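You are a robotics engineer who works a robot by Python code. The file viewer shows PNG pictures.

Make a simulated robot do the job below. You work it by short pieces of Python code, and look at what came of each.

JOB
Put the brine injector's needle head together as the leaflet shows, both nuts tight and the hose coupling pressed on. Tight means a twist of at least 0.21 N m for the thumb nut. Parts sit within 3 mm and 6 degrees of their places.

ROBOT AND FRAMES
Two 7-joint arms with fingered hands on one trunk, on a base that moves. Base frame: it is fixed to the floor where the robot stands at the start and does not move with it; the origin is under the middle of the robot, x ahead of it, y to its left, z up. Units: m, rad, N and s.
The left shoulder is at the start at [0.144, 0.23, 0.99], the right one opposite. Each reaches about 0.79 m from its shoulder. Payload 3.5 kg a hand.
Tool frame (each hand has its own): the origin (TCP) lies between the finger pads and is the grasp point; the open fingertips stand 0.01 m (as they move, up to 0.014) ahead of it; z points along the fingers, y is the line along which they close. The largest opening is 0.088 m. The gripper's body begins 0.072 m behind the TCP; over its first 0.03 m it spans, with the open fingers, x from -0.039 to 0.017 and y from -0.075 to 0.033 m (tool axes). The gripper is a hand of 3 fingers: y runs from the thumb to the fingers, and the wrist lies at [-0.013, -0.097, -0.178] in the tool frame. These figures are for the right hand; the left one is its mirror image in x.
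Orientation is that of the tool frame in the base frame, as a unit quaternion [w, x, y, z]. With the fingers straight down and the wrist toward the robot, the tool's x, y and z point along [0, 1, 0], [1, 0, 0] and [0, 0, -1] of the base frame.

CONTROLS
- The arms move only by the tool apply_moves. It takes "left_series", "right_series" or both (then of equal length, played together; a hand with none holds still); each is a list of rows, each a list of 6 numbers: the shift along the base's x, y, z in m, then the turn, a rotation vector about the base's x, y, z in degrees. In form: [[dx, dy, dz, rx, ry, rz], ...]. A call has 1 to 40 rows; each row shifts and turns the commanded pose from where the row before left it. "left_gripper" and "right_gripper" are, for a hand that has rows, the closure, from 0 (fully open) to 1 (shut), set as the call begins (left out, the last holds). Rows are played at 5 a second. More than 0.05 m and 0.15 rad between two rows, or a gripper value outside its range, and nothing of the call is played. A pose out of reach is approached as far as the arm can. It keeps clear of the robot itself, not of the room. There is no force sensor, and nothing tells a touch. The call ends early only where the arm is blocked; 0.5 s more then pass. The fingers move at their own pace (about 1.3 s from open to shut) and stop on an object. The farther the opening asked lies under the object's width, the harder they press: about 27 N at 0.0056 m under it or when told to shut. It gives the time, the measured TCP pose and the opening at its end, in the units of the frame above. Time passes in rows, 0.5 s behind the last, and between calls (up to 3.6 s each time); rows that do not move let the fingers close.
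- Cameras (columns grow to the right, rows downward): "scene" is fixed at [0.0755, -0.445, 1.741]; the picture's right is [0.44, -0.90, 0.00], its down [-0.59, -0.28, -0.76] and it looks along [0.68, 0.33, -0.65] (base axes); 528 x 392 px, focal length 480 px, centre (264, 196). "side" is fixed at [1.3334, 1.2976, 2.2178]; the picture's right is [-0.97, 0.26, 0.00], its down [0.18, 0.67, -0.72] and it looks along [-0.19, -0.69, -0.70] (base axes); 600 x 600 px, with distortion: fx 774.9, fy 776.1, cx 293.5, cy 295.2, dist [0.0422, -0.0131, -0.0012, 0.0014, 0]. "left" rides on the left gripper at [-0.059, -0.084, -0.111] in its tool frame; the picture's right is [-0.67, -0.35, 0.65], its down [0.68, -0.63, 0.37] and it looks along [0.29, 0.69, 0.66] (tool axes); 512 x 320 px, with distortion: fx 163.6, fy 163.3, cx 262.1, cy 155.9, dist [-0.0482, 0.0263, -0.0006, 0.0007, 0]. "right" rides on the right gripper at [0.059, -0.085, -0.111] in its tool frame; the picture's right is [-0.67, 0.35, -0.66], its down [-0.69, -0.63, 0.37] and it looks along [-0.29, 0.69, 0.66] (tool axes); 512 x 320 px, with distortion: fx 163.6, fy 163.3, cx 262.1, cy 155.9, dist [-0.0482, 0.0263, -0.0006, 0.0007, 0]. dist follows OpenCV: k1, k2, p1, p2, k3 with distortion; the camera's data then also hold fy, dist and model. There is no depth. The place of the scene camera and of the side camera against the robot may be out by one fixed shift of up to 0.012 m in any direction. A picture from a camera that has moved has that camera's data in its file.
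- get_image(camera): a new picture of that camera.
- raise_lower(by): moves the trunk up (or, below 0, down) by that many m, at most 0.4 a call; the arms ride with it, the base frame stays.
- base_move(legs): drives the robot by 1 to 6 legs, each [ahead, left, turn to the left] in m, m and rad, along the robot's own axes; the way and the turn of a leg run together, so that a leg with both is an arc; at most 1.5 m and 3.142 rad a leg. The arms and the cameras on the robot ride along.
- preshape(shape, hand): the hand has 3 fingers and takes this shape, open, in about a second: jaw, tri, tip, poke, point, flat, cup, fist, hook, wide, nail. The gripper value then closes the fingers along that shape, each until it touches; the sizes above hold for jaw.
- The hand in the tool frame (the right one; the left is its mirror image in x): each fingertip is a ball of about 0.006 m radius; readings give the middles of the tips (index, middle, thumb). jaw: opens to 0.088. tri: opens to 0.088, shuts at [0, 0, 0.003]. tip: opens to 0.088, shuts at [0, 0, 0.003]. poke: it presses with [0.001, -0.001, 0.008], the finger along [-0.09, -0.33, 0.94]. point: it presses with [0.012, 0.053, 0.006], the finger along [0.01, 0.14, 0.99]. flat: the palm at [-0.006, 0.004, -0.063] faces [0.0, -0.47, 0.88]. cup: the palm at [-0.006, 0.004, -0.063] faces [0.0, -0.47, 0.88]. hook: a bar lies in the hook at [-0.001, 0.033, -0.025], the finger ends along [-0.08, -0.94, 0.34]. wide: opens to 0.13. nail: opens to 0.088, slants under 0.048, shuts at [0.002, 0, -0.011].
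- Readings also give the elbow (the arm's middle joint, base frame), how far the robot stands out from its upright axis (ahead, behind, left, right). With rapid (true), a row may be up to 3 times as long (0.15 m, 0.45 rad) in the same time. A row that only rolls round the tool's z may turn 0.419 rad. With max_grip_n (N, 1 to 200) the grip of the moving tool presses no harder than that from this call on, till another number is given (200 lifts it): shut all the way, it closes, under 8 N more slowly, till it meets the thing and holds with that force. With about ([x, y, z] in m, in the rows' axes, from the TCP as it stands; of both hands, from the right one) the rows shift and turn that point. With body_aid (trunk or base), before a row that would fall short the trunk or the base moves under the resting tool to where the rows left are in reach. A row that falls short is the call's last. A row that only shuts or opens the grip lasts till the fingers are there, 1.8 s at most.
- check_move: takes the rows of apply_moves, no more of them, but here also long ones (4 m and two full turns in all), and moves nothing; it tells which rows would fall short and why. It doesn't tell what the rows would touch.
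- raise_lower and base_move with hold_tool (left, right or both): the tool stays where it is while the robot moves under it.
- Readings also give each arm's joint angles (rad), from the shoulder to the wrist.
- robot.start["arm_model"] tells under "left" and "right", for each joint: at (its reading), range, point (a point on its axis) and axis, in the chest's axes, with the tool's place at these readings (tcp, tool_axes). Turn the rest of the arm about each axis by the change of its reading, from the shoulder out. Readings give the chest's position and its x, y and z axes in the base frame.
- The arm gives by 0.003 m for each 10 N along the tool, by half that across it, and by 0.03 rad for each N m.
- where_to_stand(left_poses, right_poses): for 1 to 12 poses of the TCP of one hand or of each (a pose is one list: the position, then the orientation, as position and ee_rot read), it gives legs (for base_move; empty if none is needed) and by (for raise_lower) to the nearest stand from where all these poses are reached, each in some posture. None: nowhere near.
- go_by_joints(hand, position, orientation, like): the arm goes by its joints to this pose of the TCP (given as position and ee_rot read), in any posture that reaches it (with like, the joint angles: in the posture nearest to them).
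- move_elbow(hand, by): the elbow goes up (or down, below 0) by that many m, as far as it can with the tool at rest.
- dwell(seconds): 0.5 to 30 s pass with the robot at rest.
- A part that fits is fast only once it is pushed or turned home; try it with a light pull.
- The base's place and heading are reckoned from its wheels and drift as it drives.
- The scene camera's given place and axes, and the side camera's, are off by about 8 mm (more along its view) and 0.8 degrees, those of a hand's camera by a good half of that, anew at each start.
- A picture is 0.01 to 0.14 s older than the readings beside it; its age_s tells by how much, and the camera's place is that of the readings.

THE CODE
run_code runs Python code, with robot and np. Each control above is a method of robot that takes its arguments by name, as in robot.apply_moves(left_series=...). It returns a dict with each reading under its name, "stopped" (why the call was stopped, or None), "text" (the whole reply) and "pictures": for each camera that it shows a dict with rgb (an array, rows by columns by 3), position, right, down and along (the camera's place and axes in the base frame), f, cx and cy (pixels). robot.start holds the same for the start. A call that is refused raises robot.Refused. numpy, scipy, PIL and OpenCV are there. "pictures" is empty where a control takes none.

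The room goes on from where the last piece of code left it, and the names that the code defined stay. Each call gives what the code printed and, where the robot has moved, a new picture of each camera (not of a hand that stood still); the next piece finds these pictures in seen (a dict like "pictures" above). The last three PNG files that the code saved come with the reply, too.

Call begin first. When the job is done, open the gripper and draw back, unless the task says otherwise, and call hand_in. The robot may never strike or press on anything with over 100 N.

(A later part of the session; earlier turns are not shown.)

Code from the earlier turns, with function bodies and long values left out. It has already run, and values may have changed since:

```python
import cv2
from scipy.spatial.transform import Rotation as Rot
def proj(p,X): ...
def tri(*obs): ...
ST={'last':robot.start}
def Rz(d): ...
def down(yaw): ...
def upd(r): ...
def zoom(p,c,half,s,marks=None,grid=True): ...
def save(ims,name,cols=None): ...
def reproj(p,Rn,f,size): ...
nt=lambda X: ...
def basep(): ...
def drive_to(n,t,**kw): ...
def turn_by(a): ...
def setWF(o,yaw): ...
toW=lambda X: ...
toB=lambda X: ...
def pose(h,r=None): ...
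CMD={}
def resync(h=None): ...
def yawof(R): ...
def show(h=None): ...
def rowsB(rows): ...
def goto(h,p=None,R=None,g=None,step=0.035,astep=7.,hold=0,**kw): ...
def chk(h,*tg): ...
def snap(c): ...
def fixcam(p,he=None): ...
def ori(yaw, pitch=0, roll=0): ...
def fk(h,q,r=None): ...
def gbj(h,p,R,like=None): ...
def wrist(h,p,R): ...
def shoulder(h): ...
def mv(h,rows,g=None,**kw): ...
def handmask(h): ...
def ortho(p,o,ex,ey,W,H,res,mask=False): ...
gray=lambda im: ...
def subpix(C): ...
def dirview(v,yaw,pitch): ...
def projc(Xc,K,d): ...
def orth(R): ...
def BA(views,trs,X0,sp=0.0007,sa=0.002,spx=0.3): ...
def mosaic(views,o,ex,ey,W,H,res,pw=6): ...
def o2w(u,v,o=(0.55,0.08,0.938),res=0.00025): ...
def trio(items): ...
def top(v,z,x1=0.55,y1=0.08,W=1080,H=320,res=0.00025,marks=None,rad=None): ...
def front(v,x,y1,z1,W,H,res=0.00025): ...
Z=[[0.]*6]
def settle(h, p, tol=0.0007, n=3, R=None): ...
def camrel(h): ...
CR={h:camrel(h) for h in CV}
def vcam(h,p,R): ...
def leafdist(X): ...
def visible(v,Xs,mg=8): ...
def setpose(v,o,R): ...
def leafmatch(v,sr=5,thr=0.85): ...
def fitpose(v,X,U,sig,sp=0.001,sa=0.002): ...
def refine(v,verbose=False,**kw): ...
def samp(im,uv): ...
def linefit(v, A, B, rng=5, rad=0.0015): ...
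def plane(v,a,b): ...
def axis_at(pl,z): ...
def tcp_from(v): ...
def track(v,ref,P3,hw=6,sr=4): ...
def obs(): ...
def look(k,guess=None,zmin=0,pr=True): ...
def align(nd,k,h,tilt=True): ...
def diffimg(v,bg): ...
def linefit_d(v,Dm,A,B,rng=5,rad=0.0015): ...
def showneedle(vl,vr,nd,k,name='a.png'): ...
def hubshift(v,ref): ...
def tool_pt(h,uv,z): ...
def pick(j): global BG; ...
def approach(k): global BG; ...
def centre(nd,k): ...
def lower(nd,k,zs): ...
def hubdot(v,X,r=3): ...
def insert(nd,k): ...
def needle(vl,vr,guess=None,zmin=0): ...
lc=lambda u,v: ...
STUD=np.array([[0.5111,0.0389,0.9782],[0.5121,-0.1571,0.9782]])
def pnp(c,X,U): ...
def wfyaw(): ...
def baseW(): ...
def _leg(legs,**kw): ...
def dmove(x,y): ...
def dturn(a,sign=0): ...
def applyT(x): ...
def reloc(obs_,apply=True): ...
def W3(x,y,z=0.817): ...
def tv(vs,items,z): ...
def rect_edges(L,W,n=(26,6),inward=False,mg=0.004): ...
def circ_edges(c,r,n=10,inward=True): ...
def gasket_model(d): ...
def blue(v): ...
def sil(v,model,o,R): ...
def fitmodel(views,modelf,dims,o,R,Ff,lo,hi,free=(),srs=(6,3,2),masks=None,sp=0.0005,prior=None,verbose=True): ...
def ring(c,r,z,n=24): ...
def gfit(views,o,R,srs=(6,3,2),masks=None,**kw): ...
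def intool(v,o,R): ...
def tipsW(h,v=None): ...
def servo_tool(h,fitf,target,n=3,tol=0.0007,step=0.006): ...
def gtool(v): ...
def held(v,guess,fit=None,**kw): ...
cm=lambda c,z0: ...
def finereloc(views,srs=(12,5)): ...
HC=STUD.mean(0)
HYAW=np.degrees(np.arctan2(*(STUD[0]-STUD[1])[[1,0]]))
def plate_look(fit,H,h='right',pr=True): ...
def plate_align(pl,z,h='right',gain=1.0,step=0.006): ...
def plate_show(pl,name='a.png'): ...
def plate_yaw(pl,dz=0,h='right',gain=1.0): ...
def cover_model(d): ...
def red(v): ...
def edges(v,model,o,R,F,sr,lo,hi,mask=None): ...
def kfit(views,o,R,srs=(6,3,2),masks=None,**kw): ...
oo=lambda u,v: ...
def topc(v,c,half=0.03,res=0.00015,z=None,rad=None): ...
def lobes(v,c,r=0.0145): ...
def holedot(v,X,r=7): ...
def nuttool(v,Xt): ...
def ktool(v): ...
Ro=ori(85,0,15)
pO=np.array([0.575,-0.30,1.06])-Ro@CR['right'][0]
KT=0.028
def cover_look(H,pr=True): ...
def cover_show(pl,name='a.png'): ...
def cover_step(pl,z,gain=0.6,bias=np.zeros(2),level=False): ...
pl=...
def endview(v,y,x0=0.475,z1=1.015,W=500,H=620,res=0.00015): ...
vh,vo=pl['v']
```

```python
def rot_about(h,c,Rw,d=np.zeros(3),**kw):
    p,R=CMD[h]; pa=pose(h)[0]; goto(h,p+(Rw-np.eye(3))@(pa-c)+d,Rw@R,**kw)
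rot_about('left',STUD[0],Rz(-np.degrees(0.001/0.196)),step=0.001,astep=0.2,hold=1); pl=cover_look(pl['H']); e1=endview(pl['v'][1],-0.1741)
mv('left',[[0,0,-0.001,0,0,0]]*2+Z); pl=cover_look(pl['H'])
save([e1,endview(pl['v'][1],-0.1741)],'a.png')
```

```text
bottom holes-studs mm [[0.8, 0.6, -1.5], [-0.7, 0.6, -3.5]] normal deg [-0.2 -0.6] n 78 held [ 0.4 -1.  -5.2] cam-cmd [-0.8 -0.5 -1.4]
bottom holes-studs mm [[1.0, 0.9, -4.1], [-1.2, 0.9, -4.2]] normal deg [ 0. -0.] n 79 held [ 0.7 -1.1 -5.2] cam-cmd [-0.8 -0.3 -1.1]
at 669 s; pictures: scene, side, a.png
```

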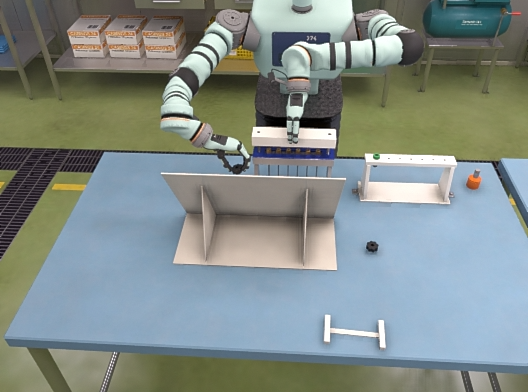

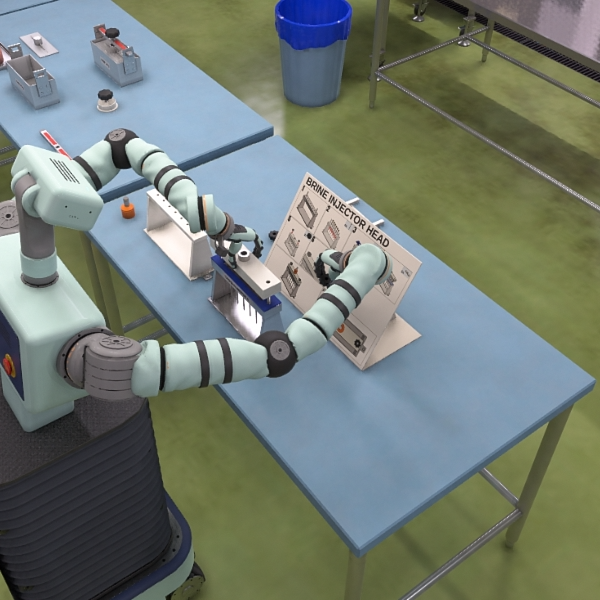

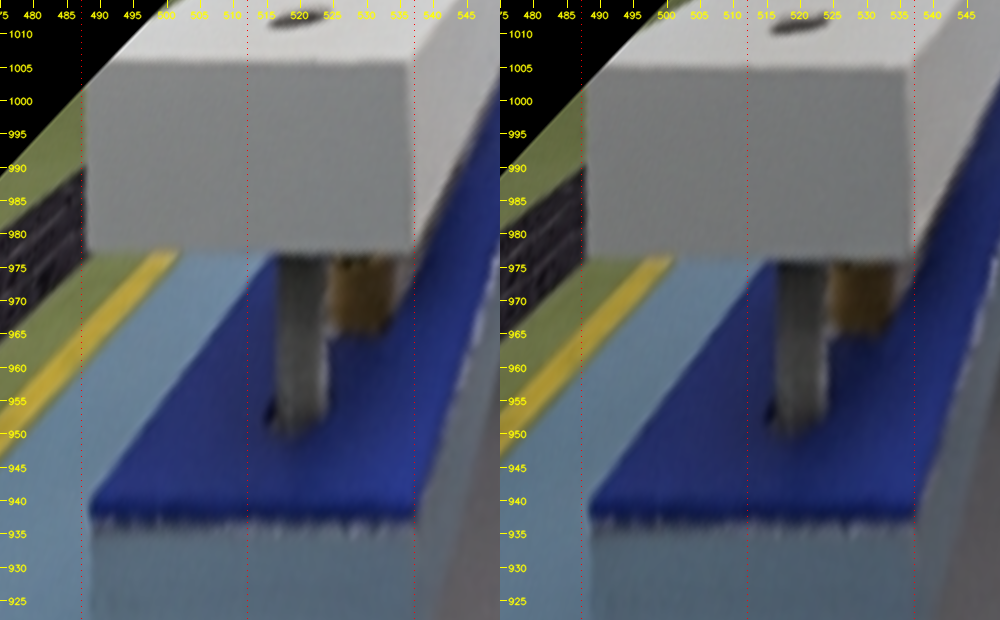

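```python
for z in (0.972,0.967,0.961,0.955,0.949,0.944,0.940):
    pl=cover_step(pl,z,gain=0.4,bias=np.array([-0.0002,0.0003]))
    if np.abs(pl['R'][:2,2]).max()>0.035 or abs(pl['o'][2]-z)>0.0025: print('caught?'); break
save([endview(pl['v'][1],-0.1741)],'a.png')
```

```text
bottom holes-studs mm [[1.1, 0.4, -9.3], [-1.3, 0.4, -7.9]] normal deg [0.  0.4] n 78 held [ 0.8 -1.1 -5.2] cam-cmd [-0.7 -0.4 -1.9]
bottom holes-studs mm [[-0.6, 0.6, -12.1], [-1.5, 0.6, -12.1]] normal deg [0.2 0. ] n 81 held [ 0.9 -1.1 -5.3] cam-cmd [-1.6 -0.4 -1.3]
bottom holes-studs mm [[0.5, -0.1, -21.4], [-1.1, -0.0, -16.4]] normal deg [0.2 1.5] n 79 held [ 0.8 -0.9 -5.1] cam-cmd [-1.4 -0.2 -1.2]
bottom holes-studs mm [[0.9, 0.0, -27.6], [-1.1, 0.1, -22.2]] normal deg [0.3 1.6] n 79 held [ 0.9 -1.  -5.3] cam-cmd [-1.1 -0.3 -1.5]
bottom holes-studs mm [[-0.1, -0.1, -33.6], [-1.1, 0.0, -27.3]] normal deg [0.  1.8] n 75 held [ 1.1 -1.1 -5.3] cam-cmd [-1.6 -0.4 -1.2]
bottom holes-studs mm [[-0.6, 0.0, -35.8], [-1.2, 0.0, -35.4]] normal deg [0.6 0.1] n 73 held [ 0.7 -1.2 -5.5] cam-cmd [-1.6 -1.  -1.1]
bottom holes-studs mm [[0.7, -0.1, -39.5], [0.2, -0.1, -39.6]] normal deg [ 0.2 -0. ] n 70 held [ 0.4 -1.1 -5.2] cam-cmd [-0.9 -0.9 -0.6]
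at 676 s; pictures: scene, left, side, a.png
```

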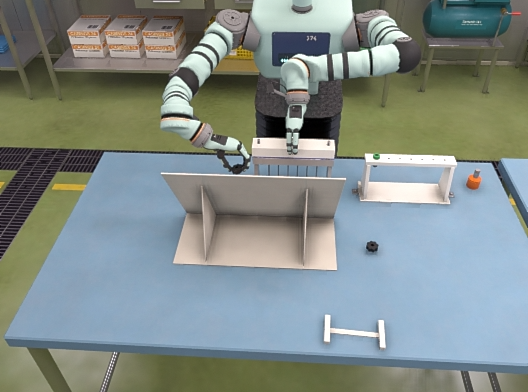

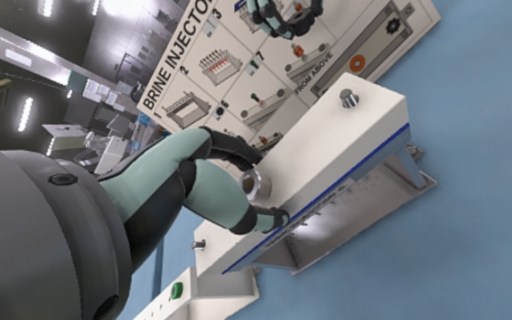

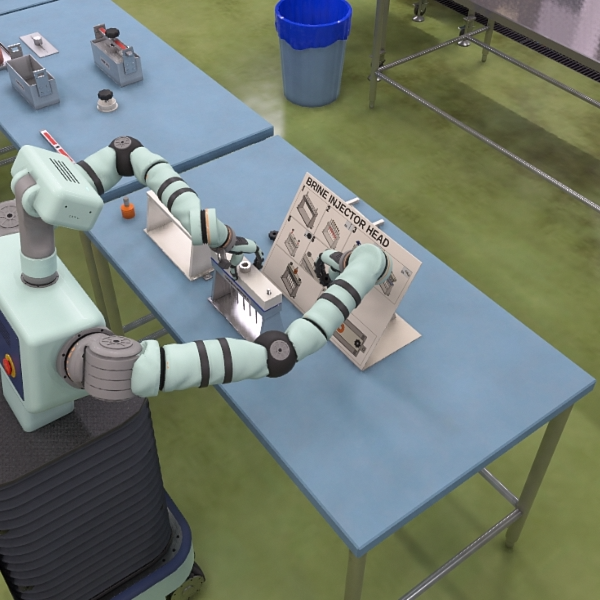

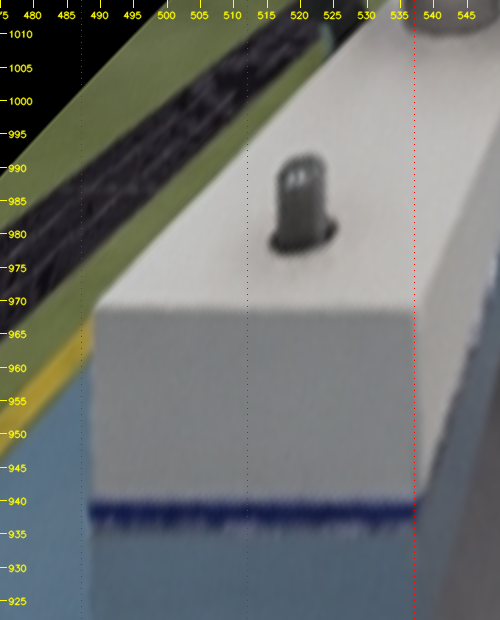

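```python
mv('left',[[0,0,-0.0015,0,0,0]]*2+Z); pl=cover_look(pl['H'])
mv('left',Z,0.15); goto('left',CMD['left'][0]+[0,0,0.08],down(0),step=0.015,hold=2)
va=refine(snap('left')); goto('left',[0.53,0.02,1.05],down(-20),hold=2); vb=refine(snap('left')); vo=refine(snap('right'))
CO,CRm,_,E,dv=kfit([va,vb],np.r_[HC[:2],0.966],Rz(HYAW),sp=0.0003)
save([endview(vo,-0.1741),zoom(va,(290,170),(130,120),2.6,proj(va,STUD))],'a.png')
save([top(v,0.9798,marks=STUD,rad=0.004) for v in (va,vb)],'b.png',1)
```

```text
bottom holes-studs mm [[0.3, -0.3, -39.4], [0.5, -0.3, -40.4]] normal deg [-0.1 -0.3] n 75 held [ 0.2 -0.8 -5.1] cam-cmd [-1.3 -1.1  2.2]
n [89, 99] res 0.17 o [ 0.5117 -0.0591  0.9678] ypr [90.25 -0.07  0.32] dims
at 681 s; pictures: scene, left, side, a.png, b.png
```

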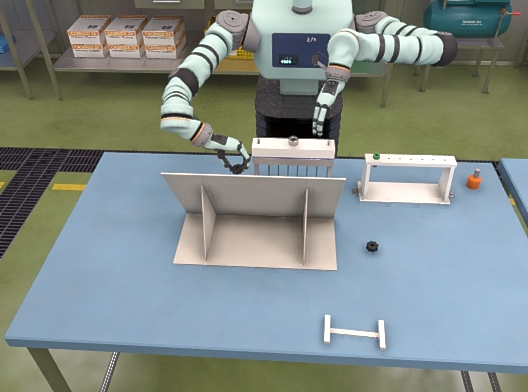

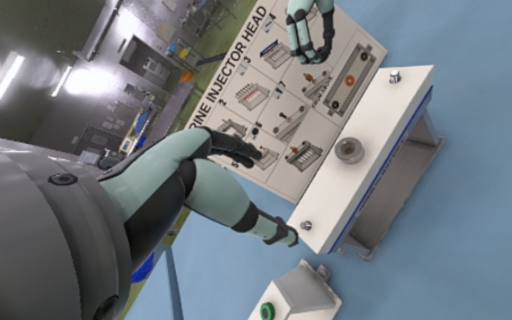

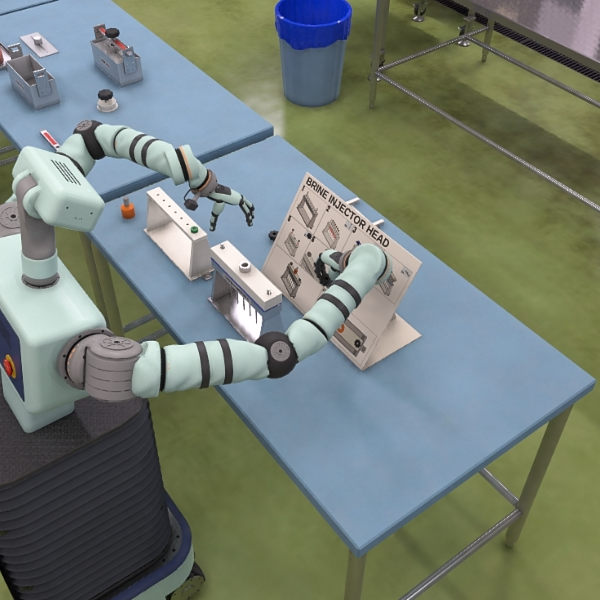

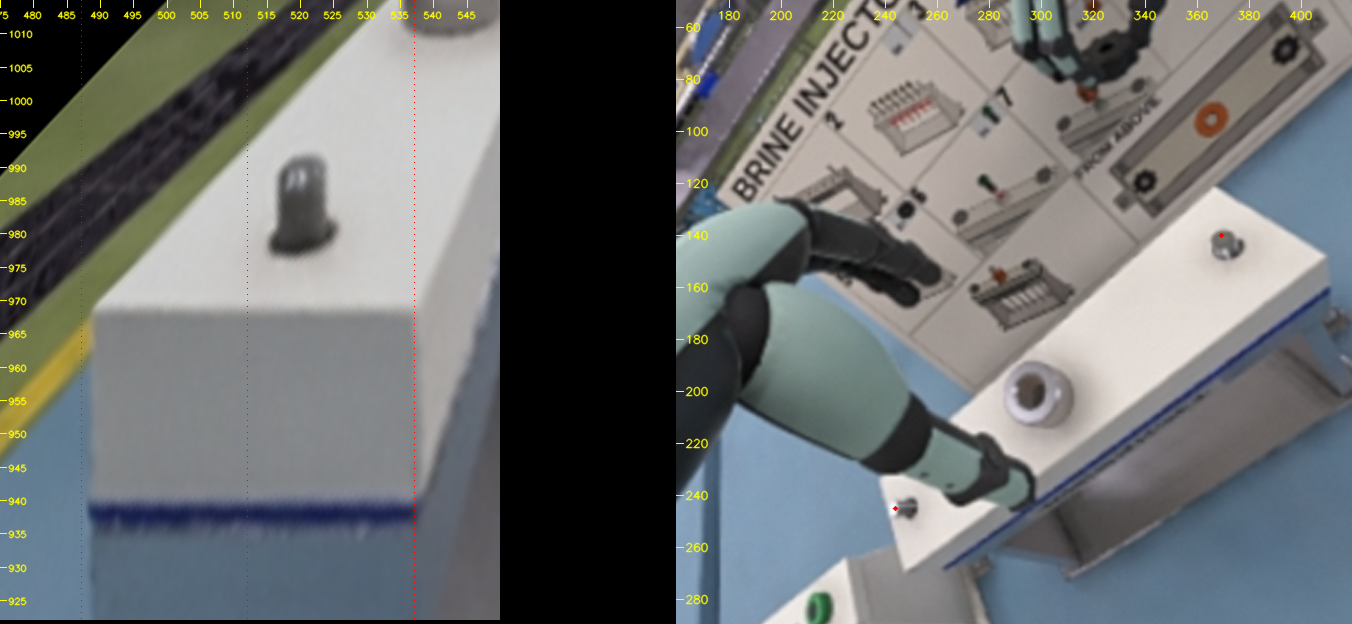

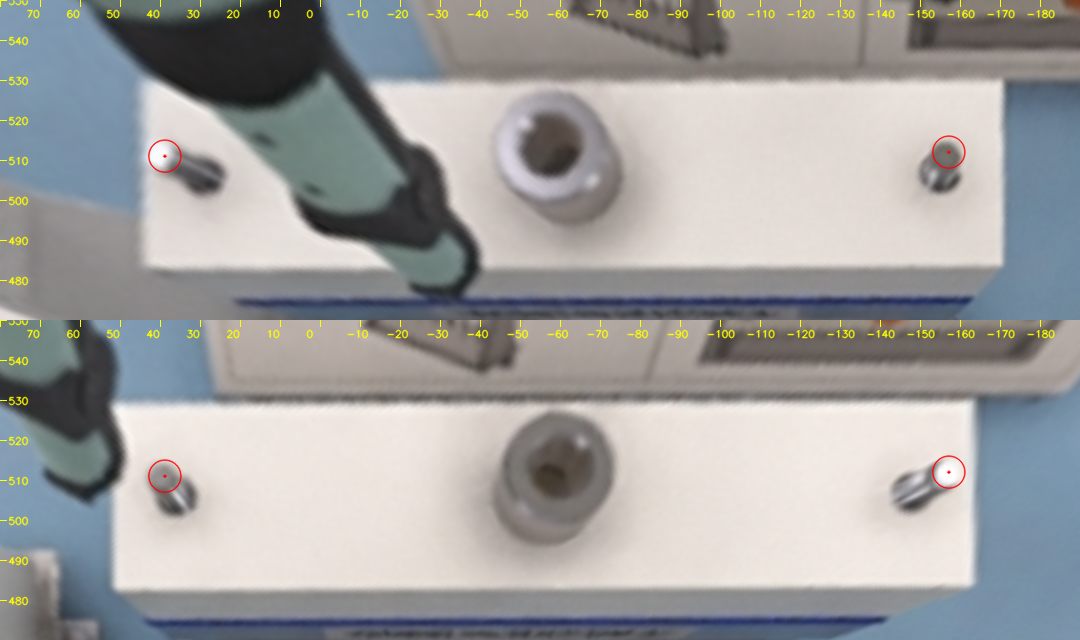

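```python
goto('left',[0.56,0.14,1.08],down(-30))
RoL=ori(-80,0,-15); pOL=np.array([0.575,0.15,1.04])-RoL@CR['left'][0]; print(pOL)
goto('left',pOL+[0,0.03,0.09],RoL); goto('left',pOL,hold=1); show('left')
goto('right',pO+[0,-0.02,0.08],Ro); goto('right',np.r_[STUD[1][:2],1.04],down(80),hold=1); show('right')
print([l for l in ST['last']['text'].split('\n') if 'allow' in l])
P1=np.r_[STUD[1][:2],0.99]
for a in (100,110,120,130): print(a,chk('right',(P1,down(80)),(P1,down(a)))[:160].split('\n')[0])
for a in (-30,-45,-60,-75,-90): print(a,chk('right',(P1,down(80)),(P1,down(a)))[:160].split('\n')[0], np.linalg.norm(wrist('right',P1,down(a))-shoulder('right')).round(3))
vr=refine(snap('right'),True); vl=refine(snap('left'),True)
save([zoom(vr,(250,195),40,7,proj(vr,STUD)),zoom(vl,proj(vl,STUD[1]+[0,0,0.025]),40,7,proj(vl,STUD))],'a.png')
```

```text
[0.6506 0.0526 0.9507]
left p [0.6504 0.0493 0.9475] err mm [-0.2 -3.2 -3.2] z [ 0.0007 -0.2625 -0.9649] yaw -79.50 w 0.0764 q [ 1.37  0.62 -0.66  0.88  2.29 -1.54 -0.58] elb [0.37 0.28 1.06]
right p [ 0.5137 -0.1573  1.0414] err mm [ 1.6 -0.2  1.4] z [-0.0044 -0.0005 -1.    ] yaw 80.20 w 0.0196 q [ 1.41  0.98 -0.72  1.68  2.3  -1.66  0.1 ] elb [ 0.33 -0.46  1.11]
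["right joints allow a turn about the tool's z of: [2.967, -0.698]"]
100 every row is in reach
110 every row is in reach
120 every row is in reach
130 every row is in reach
-30 every row is in reach 0.379
-45 every row is in reach 0.4
-60 every row is in reach 0.424
-75 every row is in reach 0.449
-90 every row is in reach 0.474
right 7 d [ 0.6427  0.5765 -0.339   1.0173  0.3246 -1.2805] res 0.05
left 18 d [ 0.2213  0.0479  0.0337 -0.2537 -2.2928 -2.6012] res 0.14
at 689 s; pictures: scene, right, left, side, a.png
```

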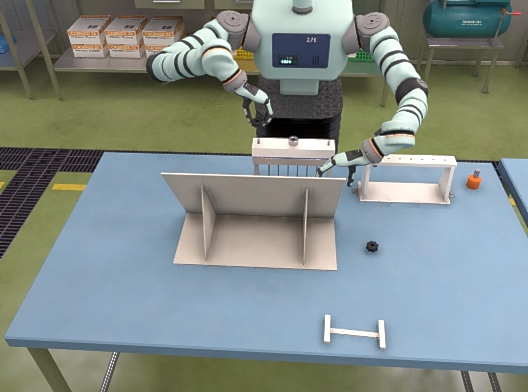

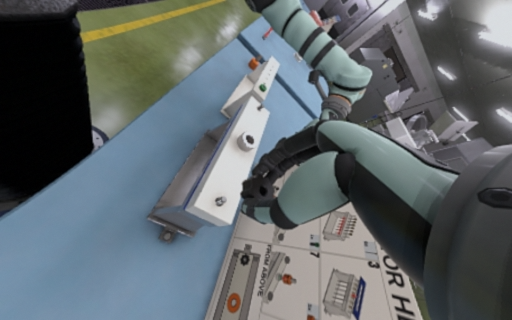

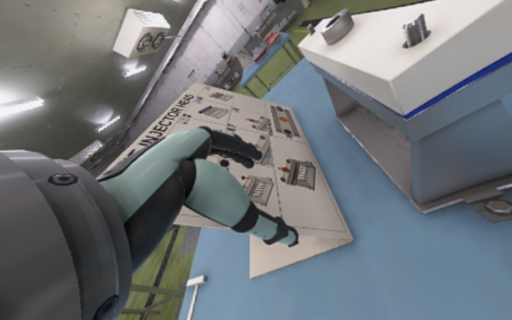

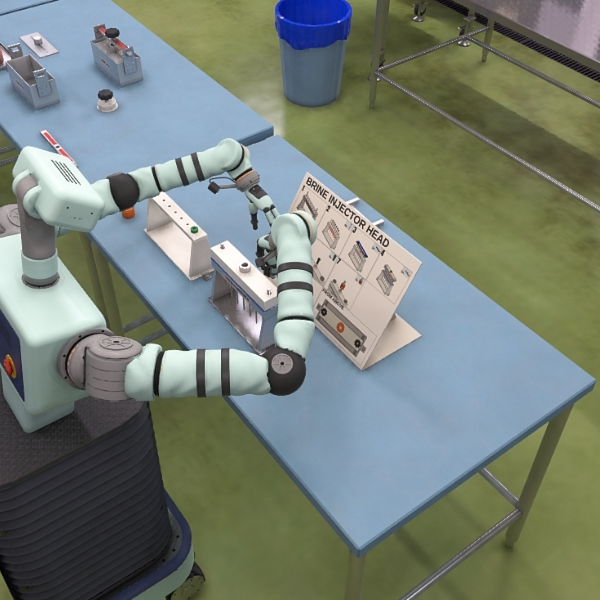

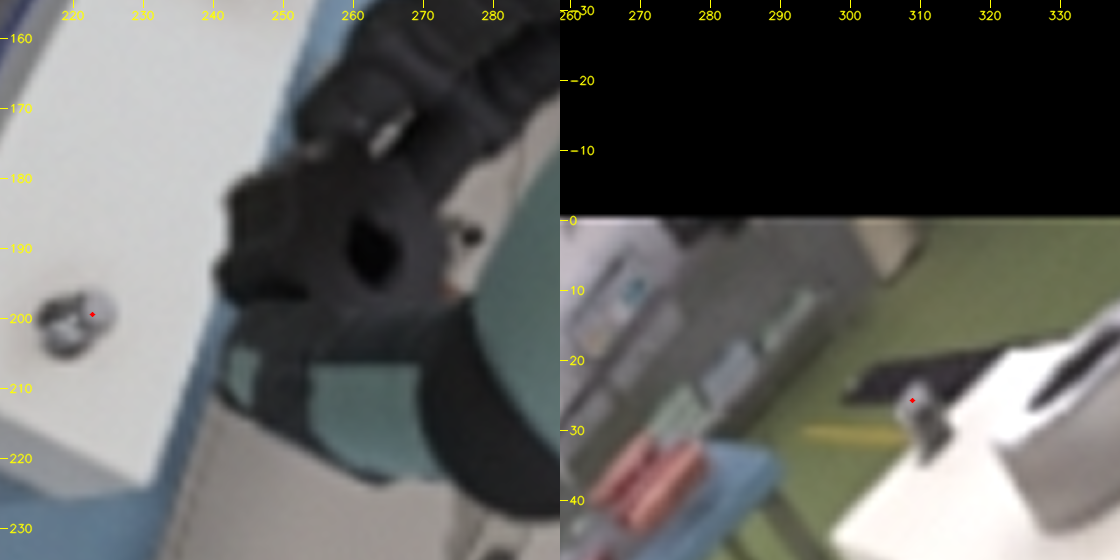

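```python
def obs_search(h,cams,pts,yaws,pis,ros,minx=0.585,key=None):
    res=[]
    for cam in cams:
        for yaw in yaws:
            for pi in pis:
                for ro in ros:
                    R=ori(yaw,pi,ro); p=np.array(cam)-R@CR[h][0]; s=visible(vcam(h,p,R),pts)
                    box=np.array([p+R@[a,b,c] for a in(-0.024,0.024) for b in(-0.06,0.062) for c in(0.01,-0.06)])
                    if s>15 and leafdist(box).min()>0.03 and box[:,0].min()>minx: res.append((round(float(s)),cam,yaw,pi,ro,p.round(3),leafdist(box).min().round(3)))
    res.sort(key=lambda x:-min(x[0],35)+abs(x[4])*0.3+abs(x[3])*0.2); return res
res=obs_search('left',[[0.57,0.05,1.04],[0.56,0.07,1.05]],np.array([STUD[1]+[0,0,0.065],STUD[1]-[0,0,0.02]]),range(-110,-69,10),range(-20,21,10),range(-50,1,10))
for x in res[:8]: print(x,chk('left',(x[5]+[0,0,0.03],ori(*x[2:5])),(x[5],ori(*x[2:5]))).split('\n')[0][:80])
```

```text
(37, [0.56, 0.07, 1.05], -90, 0, -20, array([ 0.622, -0.046,  0.974]), np.float64(0.057)) every row is in reach
(35, [0.57, 0.05, 1.04], -90, -10, -20, array([ 0.612, -0.069,  0.955]), np.float64(0.057)) every row is in reach
(45, [0.57, 0.05, 1.04], -90, 0, -30, array([ 0.632, -0.078,  0.985]), np.float64(0.05)) every row is in reach
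(61, [0.56, 0.07, 1.05], -90, 0, -30, array([ 0.622, -0.058,  0.995]), np.float64(0.063)) every row is in reach
(40, [0.56, 0.07, 1.05], -80, 0, -30, array([ 0.636, -0.047,  0.989]), np.float64(0.057)) every row is in reach
(48, [0.57, 0.05, 1.04], -100, 10, -30, array([ 0.635, -0.081,  0.998]), np.float64(0.048)) every row is in reach
(63, [0.57, 0.05, 1.04], -90, -10, -30, array([ 0.612, -0.082,  0.977]), np.float64(0.064)) every row is in reach
(42, [0.57, 0.05, 1.04], -80, -10, -30, array([ 0.625, -0.073,  0.969]), np.float64(0.057)) every row is in reach
at 689 s; pictures: scene, side
```

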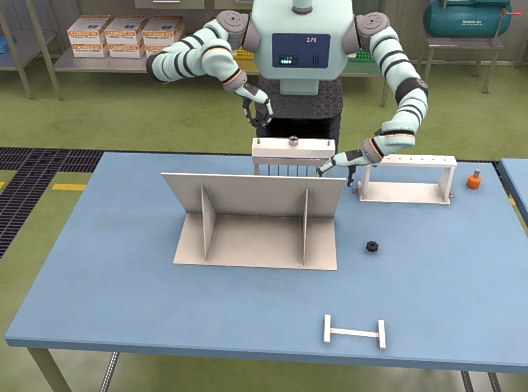

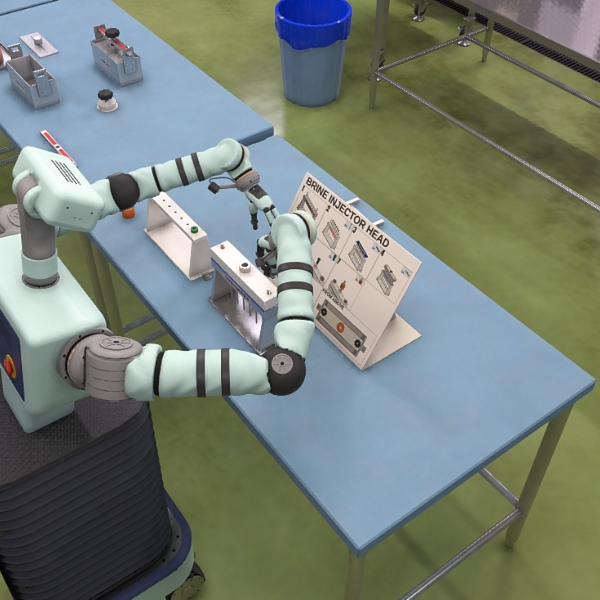

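```python
RoL=ori(-90,0,-27); pOL=np.array([0.565,0.06,1.045])-RoL@CR['left'][0]; print(pOL)
goto('left',[0.64,0.03,1.0],ori(-85,0,-22),step=0.02); goto('left',pOL,RoL,step=0.02,hold=1); show('left')
NN=[]
for yw in (90,0):
    goto('right',np.r_[STUD[1][:2],1.03],down(yw),hold=2); show('right'); NN.append((refine(snap('right')),refine(snap('left'))))
ims=[]
for vr,vl in NN:
    p,R=tcp_from(vr); ims+=[zoom(vr,(258,190),28,9),zoom(vl,proj(vl,p+[0,0,-0.01]),28,9,proj(vl,np.r_[STUD,[p]]))]
save(ims,'a.png',2)
```

```text
[ 0.6271 -0.0646  0.9834]
left p [ 0.6253 -0.0675  0.9832] err mm [-1.8 -2.8 -0.2] z [-0.0058 -0.455  -0.8905] yaw -90.01 w 0.0764 q [ 1.41  0.44 -0.61  0.86  2.35 -1.46 -0.7 ] elb [0.38 0.22 1.05]
right p [ 0.5128 -0.1571  1.031 ] err mm [0.7 0.  1. ] z [ 0.0016  0.0058 -1.    ] yaw 90.35 w 0.021 q [ 1.4   0.93 -0.71  1.61  2.4  -1.74 -0.08] elb [ 0.33 -0.44  1.1 ]
right p [ 0.5136 -0.1564  1.0286] err mm [ 1.5  0.7 -1.4] z [ 0.0037 -0.0025 -1.    ] yaw 0.26 w 0.0202 q [ 1.72  1.05 -1.15  2.04  1.74 -1.84  1.95] elb [ 0.33 -0.44  1.18]
at 698 s; pictures: scene, right, left, side, a.png
```

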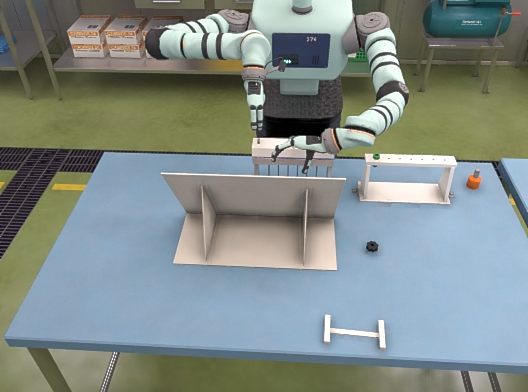

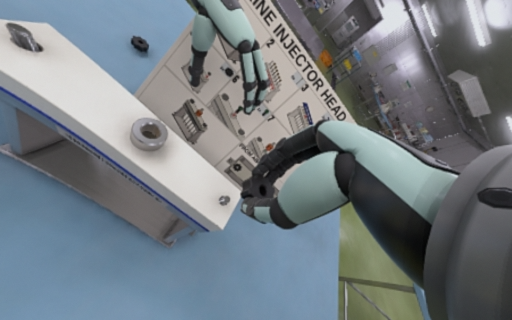

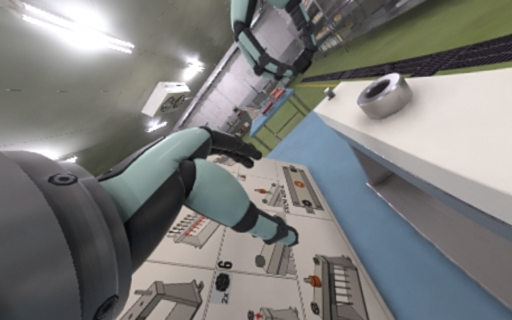

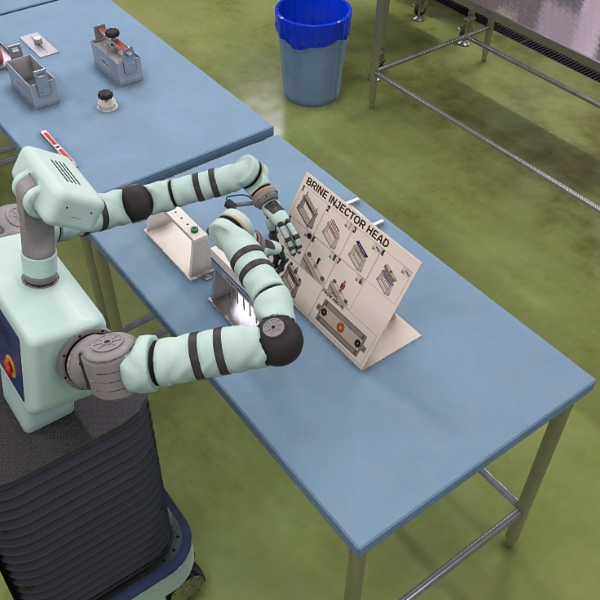

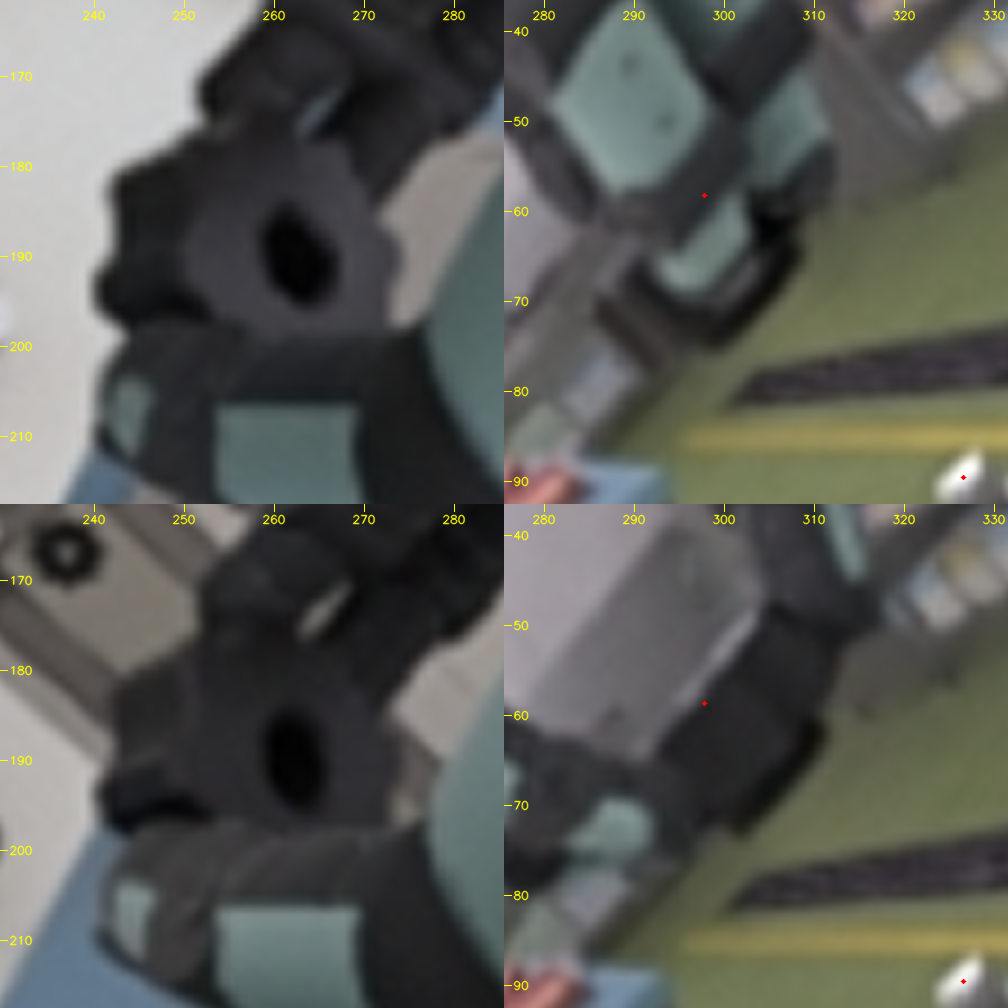

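```python
def gam(im,g=0.55): return (255*(im/255.)**g).astype(np.uint8)
def sideview(v,c,hw=0.035,up_=0.03,dn=0.03,res=0.00014,marks=None,g=0.6):
    d=np.array(c)-v['position']; d[2]=0; d/=np.linalg.norm(d); ri=np.array([d[1],-d[0],0]); W,H=int(2*hw/res),int((up_+dn)/res); o=np.array(c)-ri*hw+[0,0,up_]
    im=gam(ortho(v,o,ri,[0,0,-1],W,H,res),g).copy()
    for s in np.arange(-30,31,5):
        u=int(round((hw+s/1000)/res)); cv2.line(im,(u,0),(u,7),(255,255,0),1); cv2.putText(im,'%d'%s,(u-8,18),0,0.33,(255,255,0),1,cv2.LINE_AA)
    for z in np.arange(np.floor(o[2]*200),(o[2]-H*res)*200,-1)/200:
        u=int(round((o[2]-z)/res)); cv2.line(im,(0,u),(6,u),(255,255,0),1); cv2.putText(im,'%d'%round(z*1000),(8,u+4),0,0.33,(255,255,0),1,cv2.LINE_AA)
    im[::6,int(round(hw/res))]=(255,0,0)
    if marks is not None:
        for X in np.atleast_2d(marks):
            r=X-v['position']; Y=v['position']+r*((np.array(c)-v['position'])@d)/(r@d); cv2.circle(im,(int(round((Y-o)@ri/res)),int(round((o[2]-Y[2])/res))),1,(255,0,0),-1,cv2.LINE_AA)
    return im
ims=[]
for vr,vl in NN:
    p,R=tcp_from(vr); print(p,R[:,2]); ims.append(sideview(vl,p,up_=0.02,dn=0.03))
for vr,vl in NN:
    p,R=tcp_from(vr); ims.append(gam(ortho(vr,p+R@[-0.025,-0.025,-0.003],R[:,0],R[:,1],360,360,0.05/360),0.5))
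save(ims,'a.png',2)
```

```text
[ 0.513  -0.1577  1.031 ] [ 0.0004  0.0054 -1.    ]
[ 0.5134 -0.1575  1.0306] [ 0.0032 -0.0022 -1.    ]
at 698 s; pictures: a.png
```

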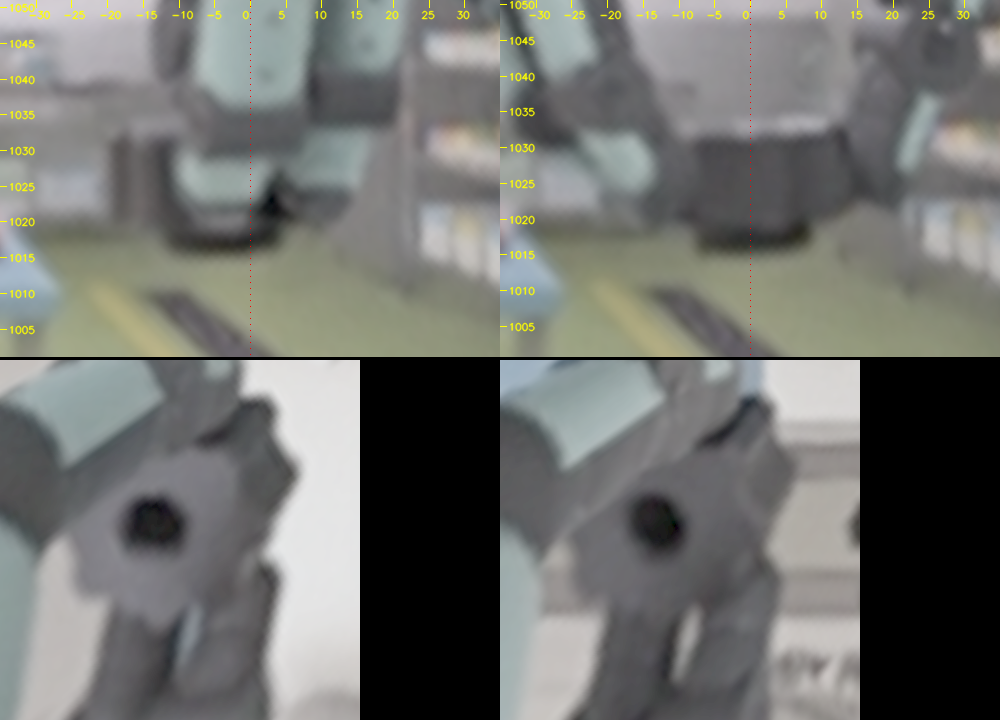

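```python
NB=np.array([-0.0037,-0.0013,0.0148])
def nut_look(h,k,NB):
    o_=('left' if h=='right' else 'right'); vh=refine(snap(h)); vo=refine(snap(o_)); p,R=tcp_from(vh); b=p+R@NB
    print('nut bottom - stud top mm',np.round((b-STUD[k])*1000,1),'yaw %.1f'%yawof(R),'cam-cmd',np.round((p-CMD[h][0])*1000,1),'w',ST['last'][h+'_width'])
    return dict(b=b,p=p,R=R,v=(vh,vo))
def nut_ims(nl,k): 
    vh,vo=nl['v']; z=zoom(vh,(258,190) if vh['cam']=='right' else (266,190),28,8,proj(vh,STUD[k])); return [sideview(vo,STUD[k],up_=0.035,dn=0.025),gam(z,0.6)]
def nut_to(h,k,nl,dz,gain=1.0,step=0.006):
    d=STUD[k]+[0,0,dz]-nl['b']; d[:2]*=gain; goto(h,CMD[h][0]+d,step=step,hold=2)
Ry=down(95); goto('right',STUD[1]+[0,0,0.012]-Ry@NB,Ry,hold=2); nl=nut_look('right',1,NB)
for i in range(3):
    nut_to('right',1,nl,0.0025,0.8); nl=nut_look('right',1,NB)
    if np.abs((nl['b']-STUD[1])[:2]).max()<0.0005: break
save(nut_ims(nl,1),'a.png')
```

```text
nut bottom - stud top mm [-0.2  0.6 11. ] yaw 95.1 cam-cmd [-0.1  0.6 -1. ] w 0.0202
nut bottom - stud top mm [ 0.1 -0.9  3.4] yaw 95.0 cam-cmd [ 0.1 -0.5 -0.1] w 0.0202
nut bottom - stud top mm [-0.1  0.3  1.7] yaw 94.9 cam-cmd [-0.   0.1 -0.9] w 0.0202
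at 703 s; pictures: scene, right, side, a.png
```

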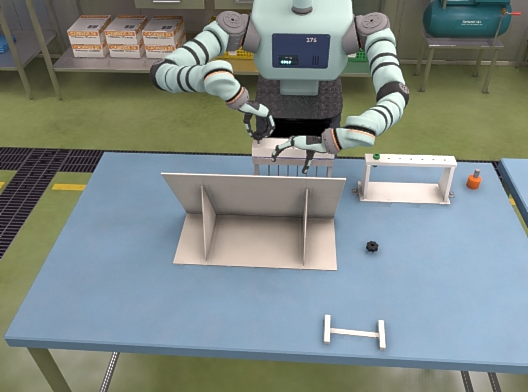

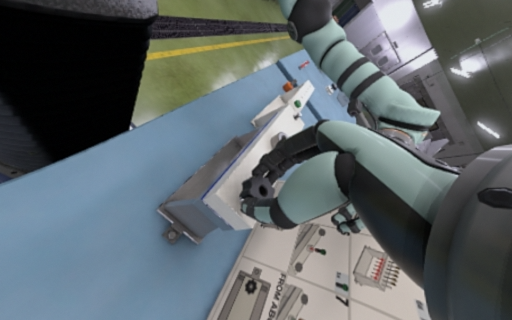

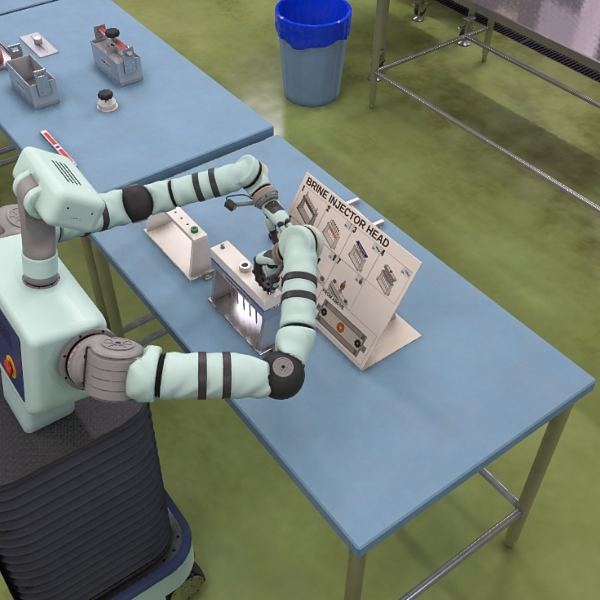

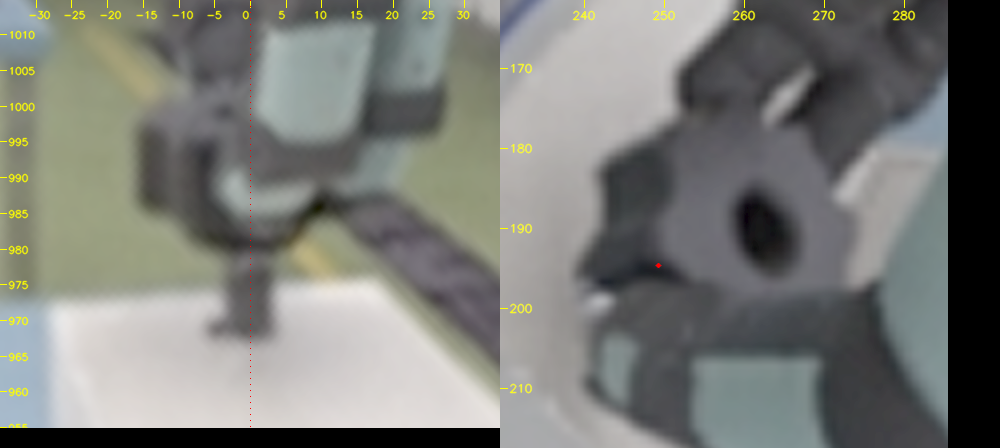

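```python
def nutshift(v,ref,c=(262,190),hw=11,sr=6):
    g,g0=np.sqrt(gray(v['rgb'])),np.sqrt(gray(ref['rgb'])); a,b=c; hw=8
    s=subpix(cv2.matchTemplate(g[b-hw-sr:b+hw+sr+1,a-hw-sr:a+hw+sr+1],g0[b-hw:b+hw+1,a-hw:a+hw+1],cv2.TM_CCOEFF_NORMED))
    return None if s is None else np.round([s[0]-sr,s[1]-sr,s[2]],2)
ref=nl['v'][0]; ims=[]
for i in range(5):
    mv('right',[[0,0,-0.0015,0,0,0]]+Z); nl=nut_look('right',1,NB); hs=nutshift(nl['v'][0],ref); print('  shift',hs); ims+=nut_ims(nl,1)[:1]
    if hs is None or np.hypot(hs[0],hs[1])>0.9 or (nl['p']-CMD['right'][0])[2]>0.0012: break
save(ims+nut_ims(nl,1)[1:],'a.png',3)
```

```text
nut bottom - stud top mm [0.3 0.7 0.2] yaw 95.0 cam-cmd [ 0.4  0.4 -0.9] w 0.0202
  shift [0.09 0.05 0.99]
nut bottom - stud top mm [-0.   0.8 -0.7] yaw 95.0 cam-cmd [-0.   0.5 -0.3] w 0.0202
  shift [ 0.36 -0.16  0.98]
nut bottom - stud top mm [ 0.   0.9 -2.8] yaw 95.0 cam-cmd [ 0.1  0.6 -0.9] w 0.0202
  shift [ 0.18 -0.04  0.99]
nut bottom - stud top mm [ 0.1  1.3 -4.6] yaw 94.9 cam-cmd [ 0.1  1.1 -1.2] w 0.0201
  shift [0.19 0.01 0.99]
nut bottom - stud top mm [ 0.2  1.1 -5.8] yaw 95.1 cam-cmd [ 0.2  0.8 -0.9] w 0.0204
  shift [-0.26  0.18  0.97]
at 705 s; pictures: scene, right, side, a.png
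```

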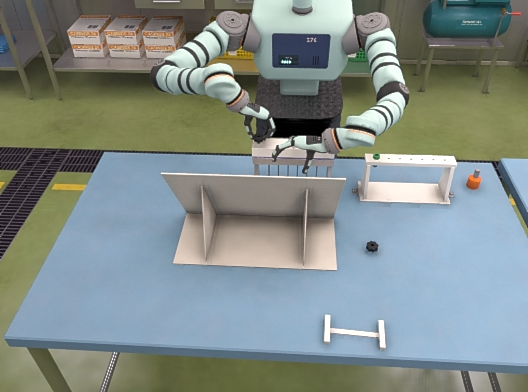

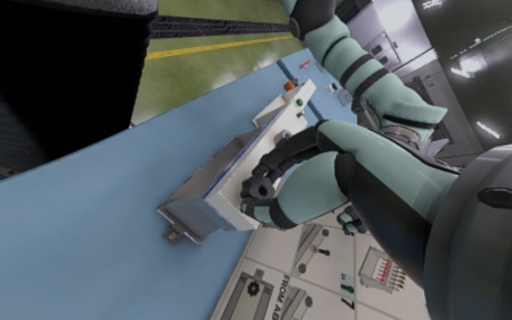

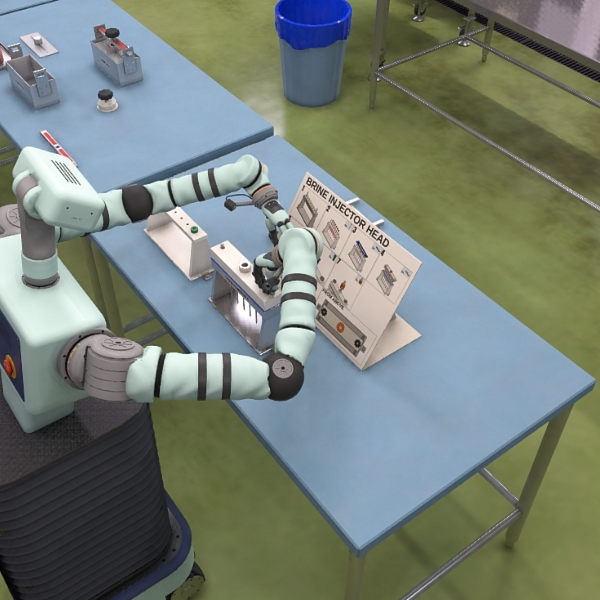

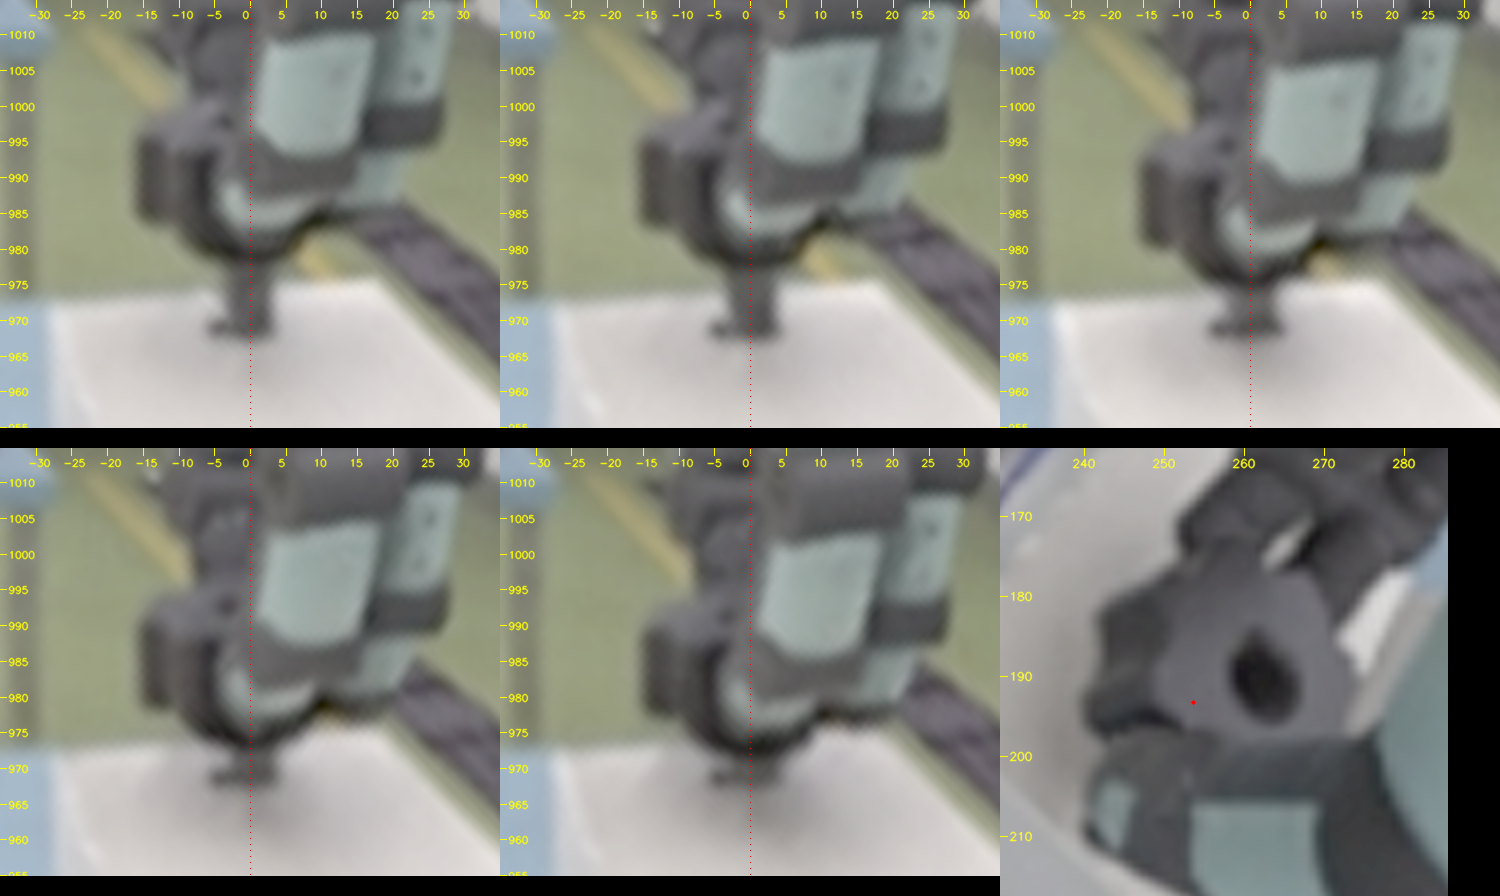

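```python
ims=[]
for i in range(6):
    mv('right',[[0,-0.0003 if i==0 else 0,-0.001,0,0,0]]+Z); nl=nut_look('right',1,NB); hs=nutshift(nl['v'][0],ref); print('  shift',hs); ims+=nut_ims(nl,1)[:1]
    if hs is None or np.hypot(hs[0],hs[1])>1.0 or (nl['p']-CMD['right'][0])[2]>0.0009: break
save(ims[-5:]+nut_ims(nl,1)[1:],'a.png',3)
```

```text
nut bottom - stud top mm [ 0.2  1.  -5.7] yaw 95.1 cam-cmd [0.3 1.  0.2] w 0.0204
  shift [-0.11 -0.06  0.98]
nut bottom - stud top mm [ 0.2  1.  -6. ] yaw 95.0 cam-cmd [0.2 1.  0.9] w 0.0204
  shift [ 0.06 -0.19  0.98]
at 706 s; pictures: scene, side, a.png
```

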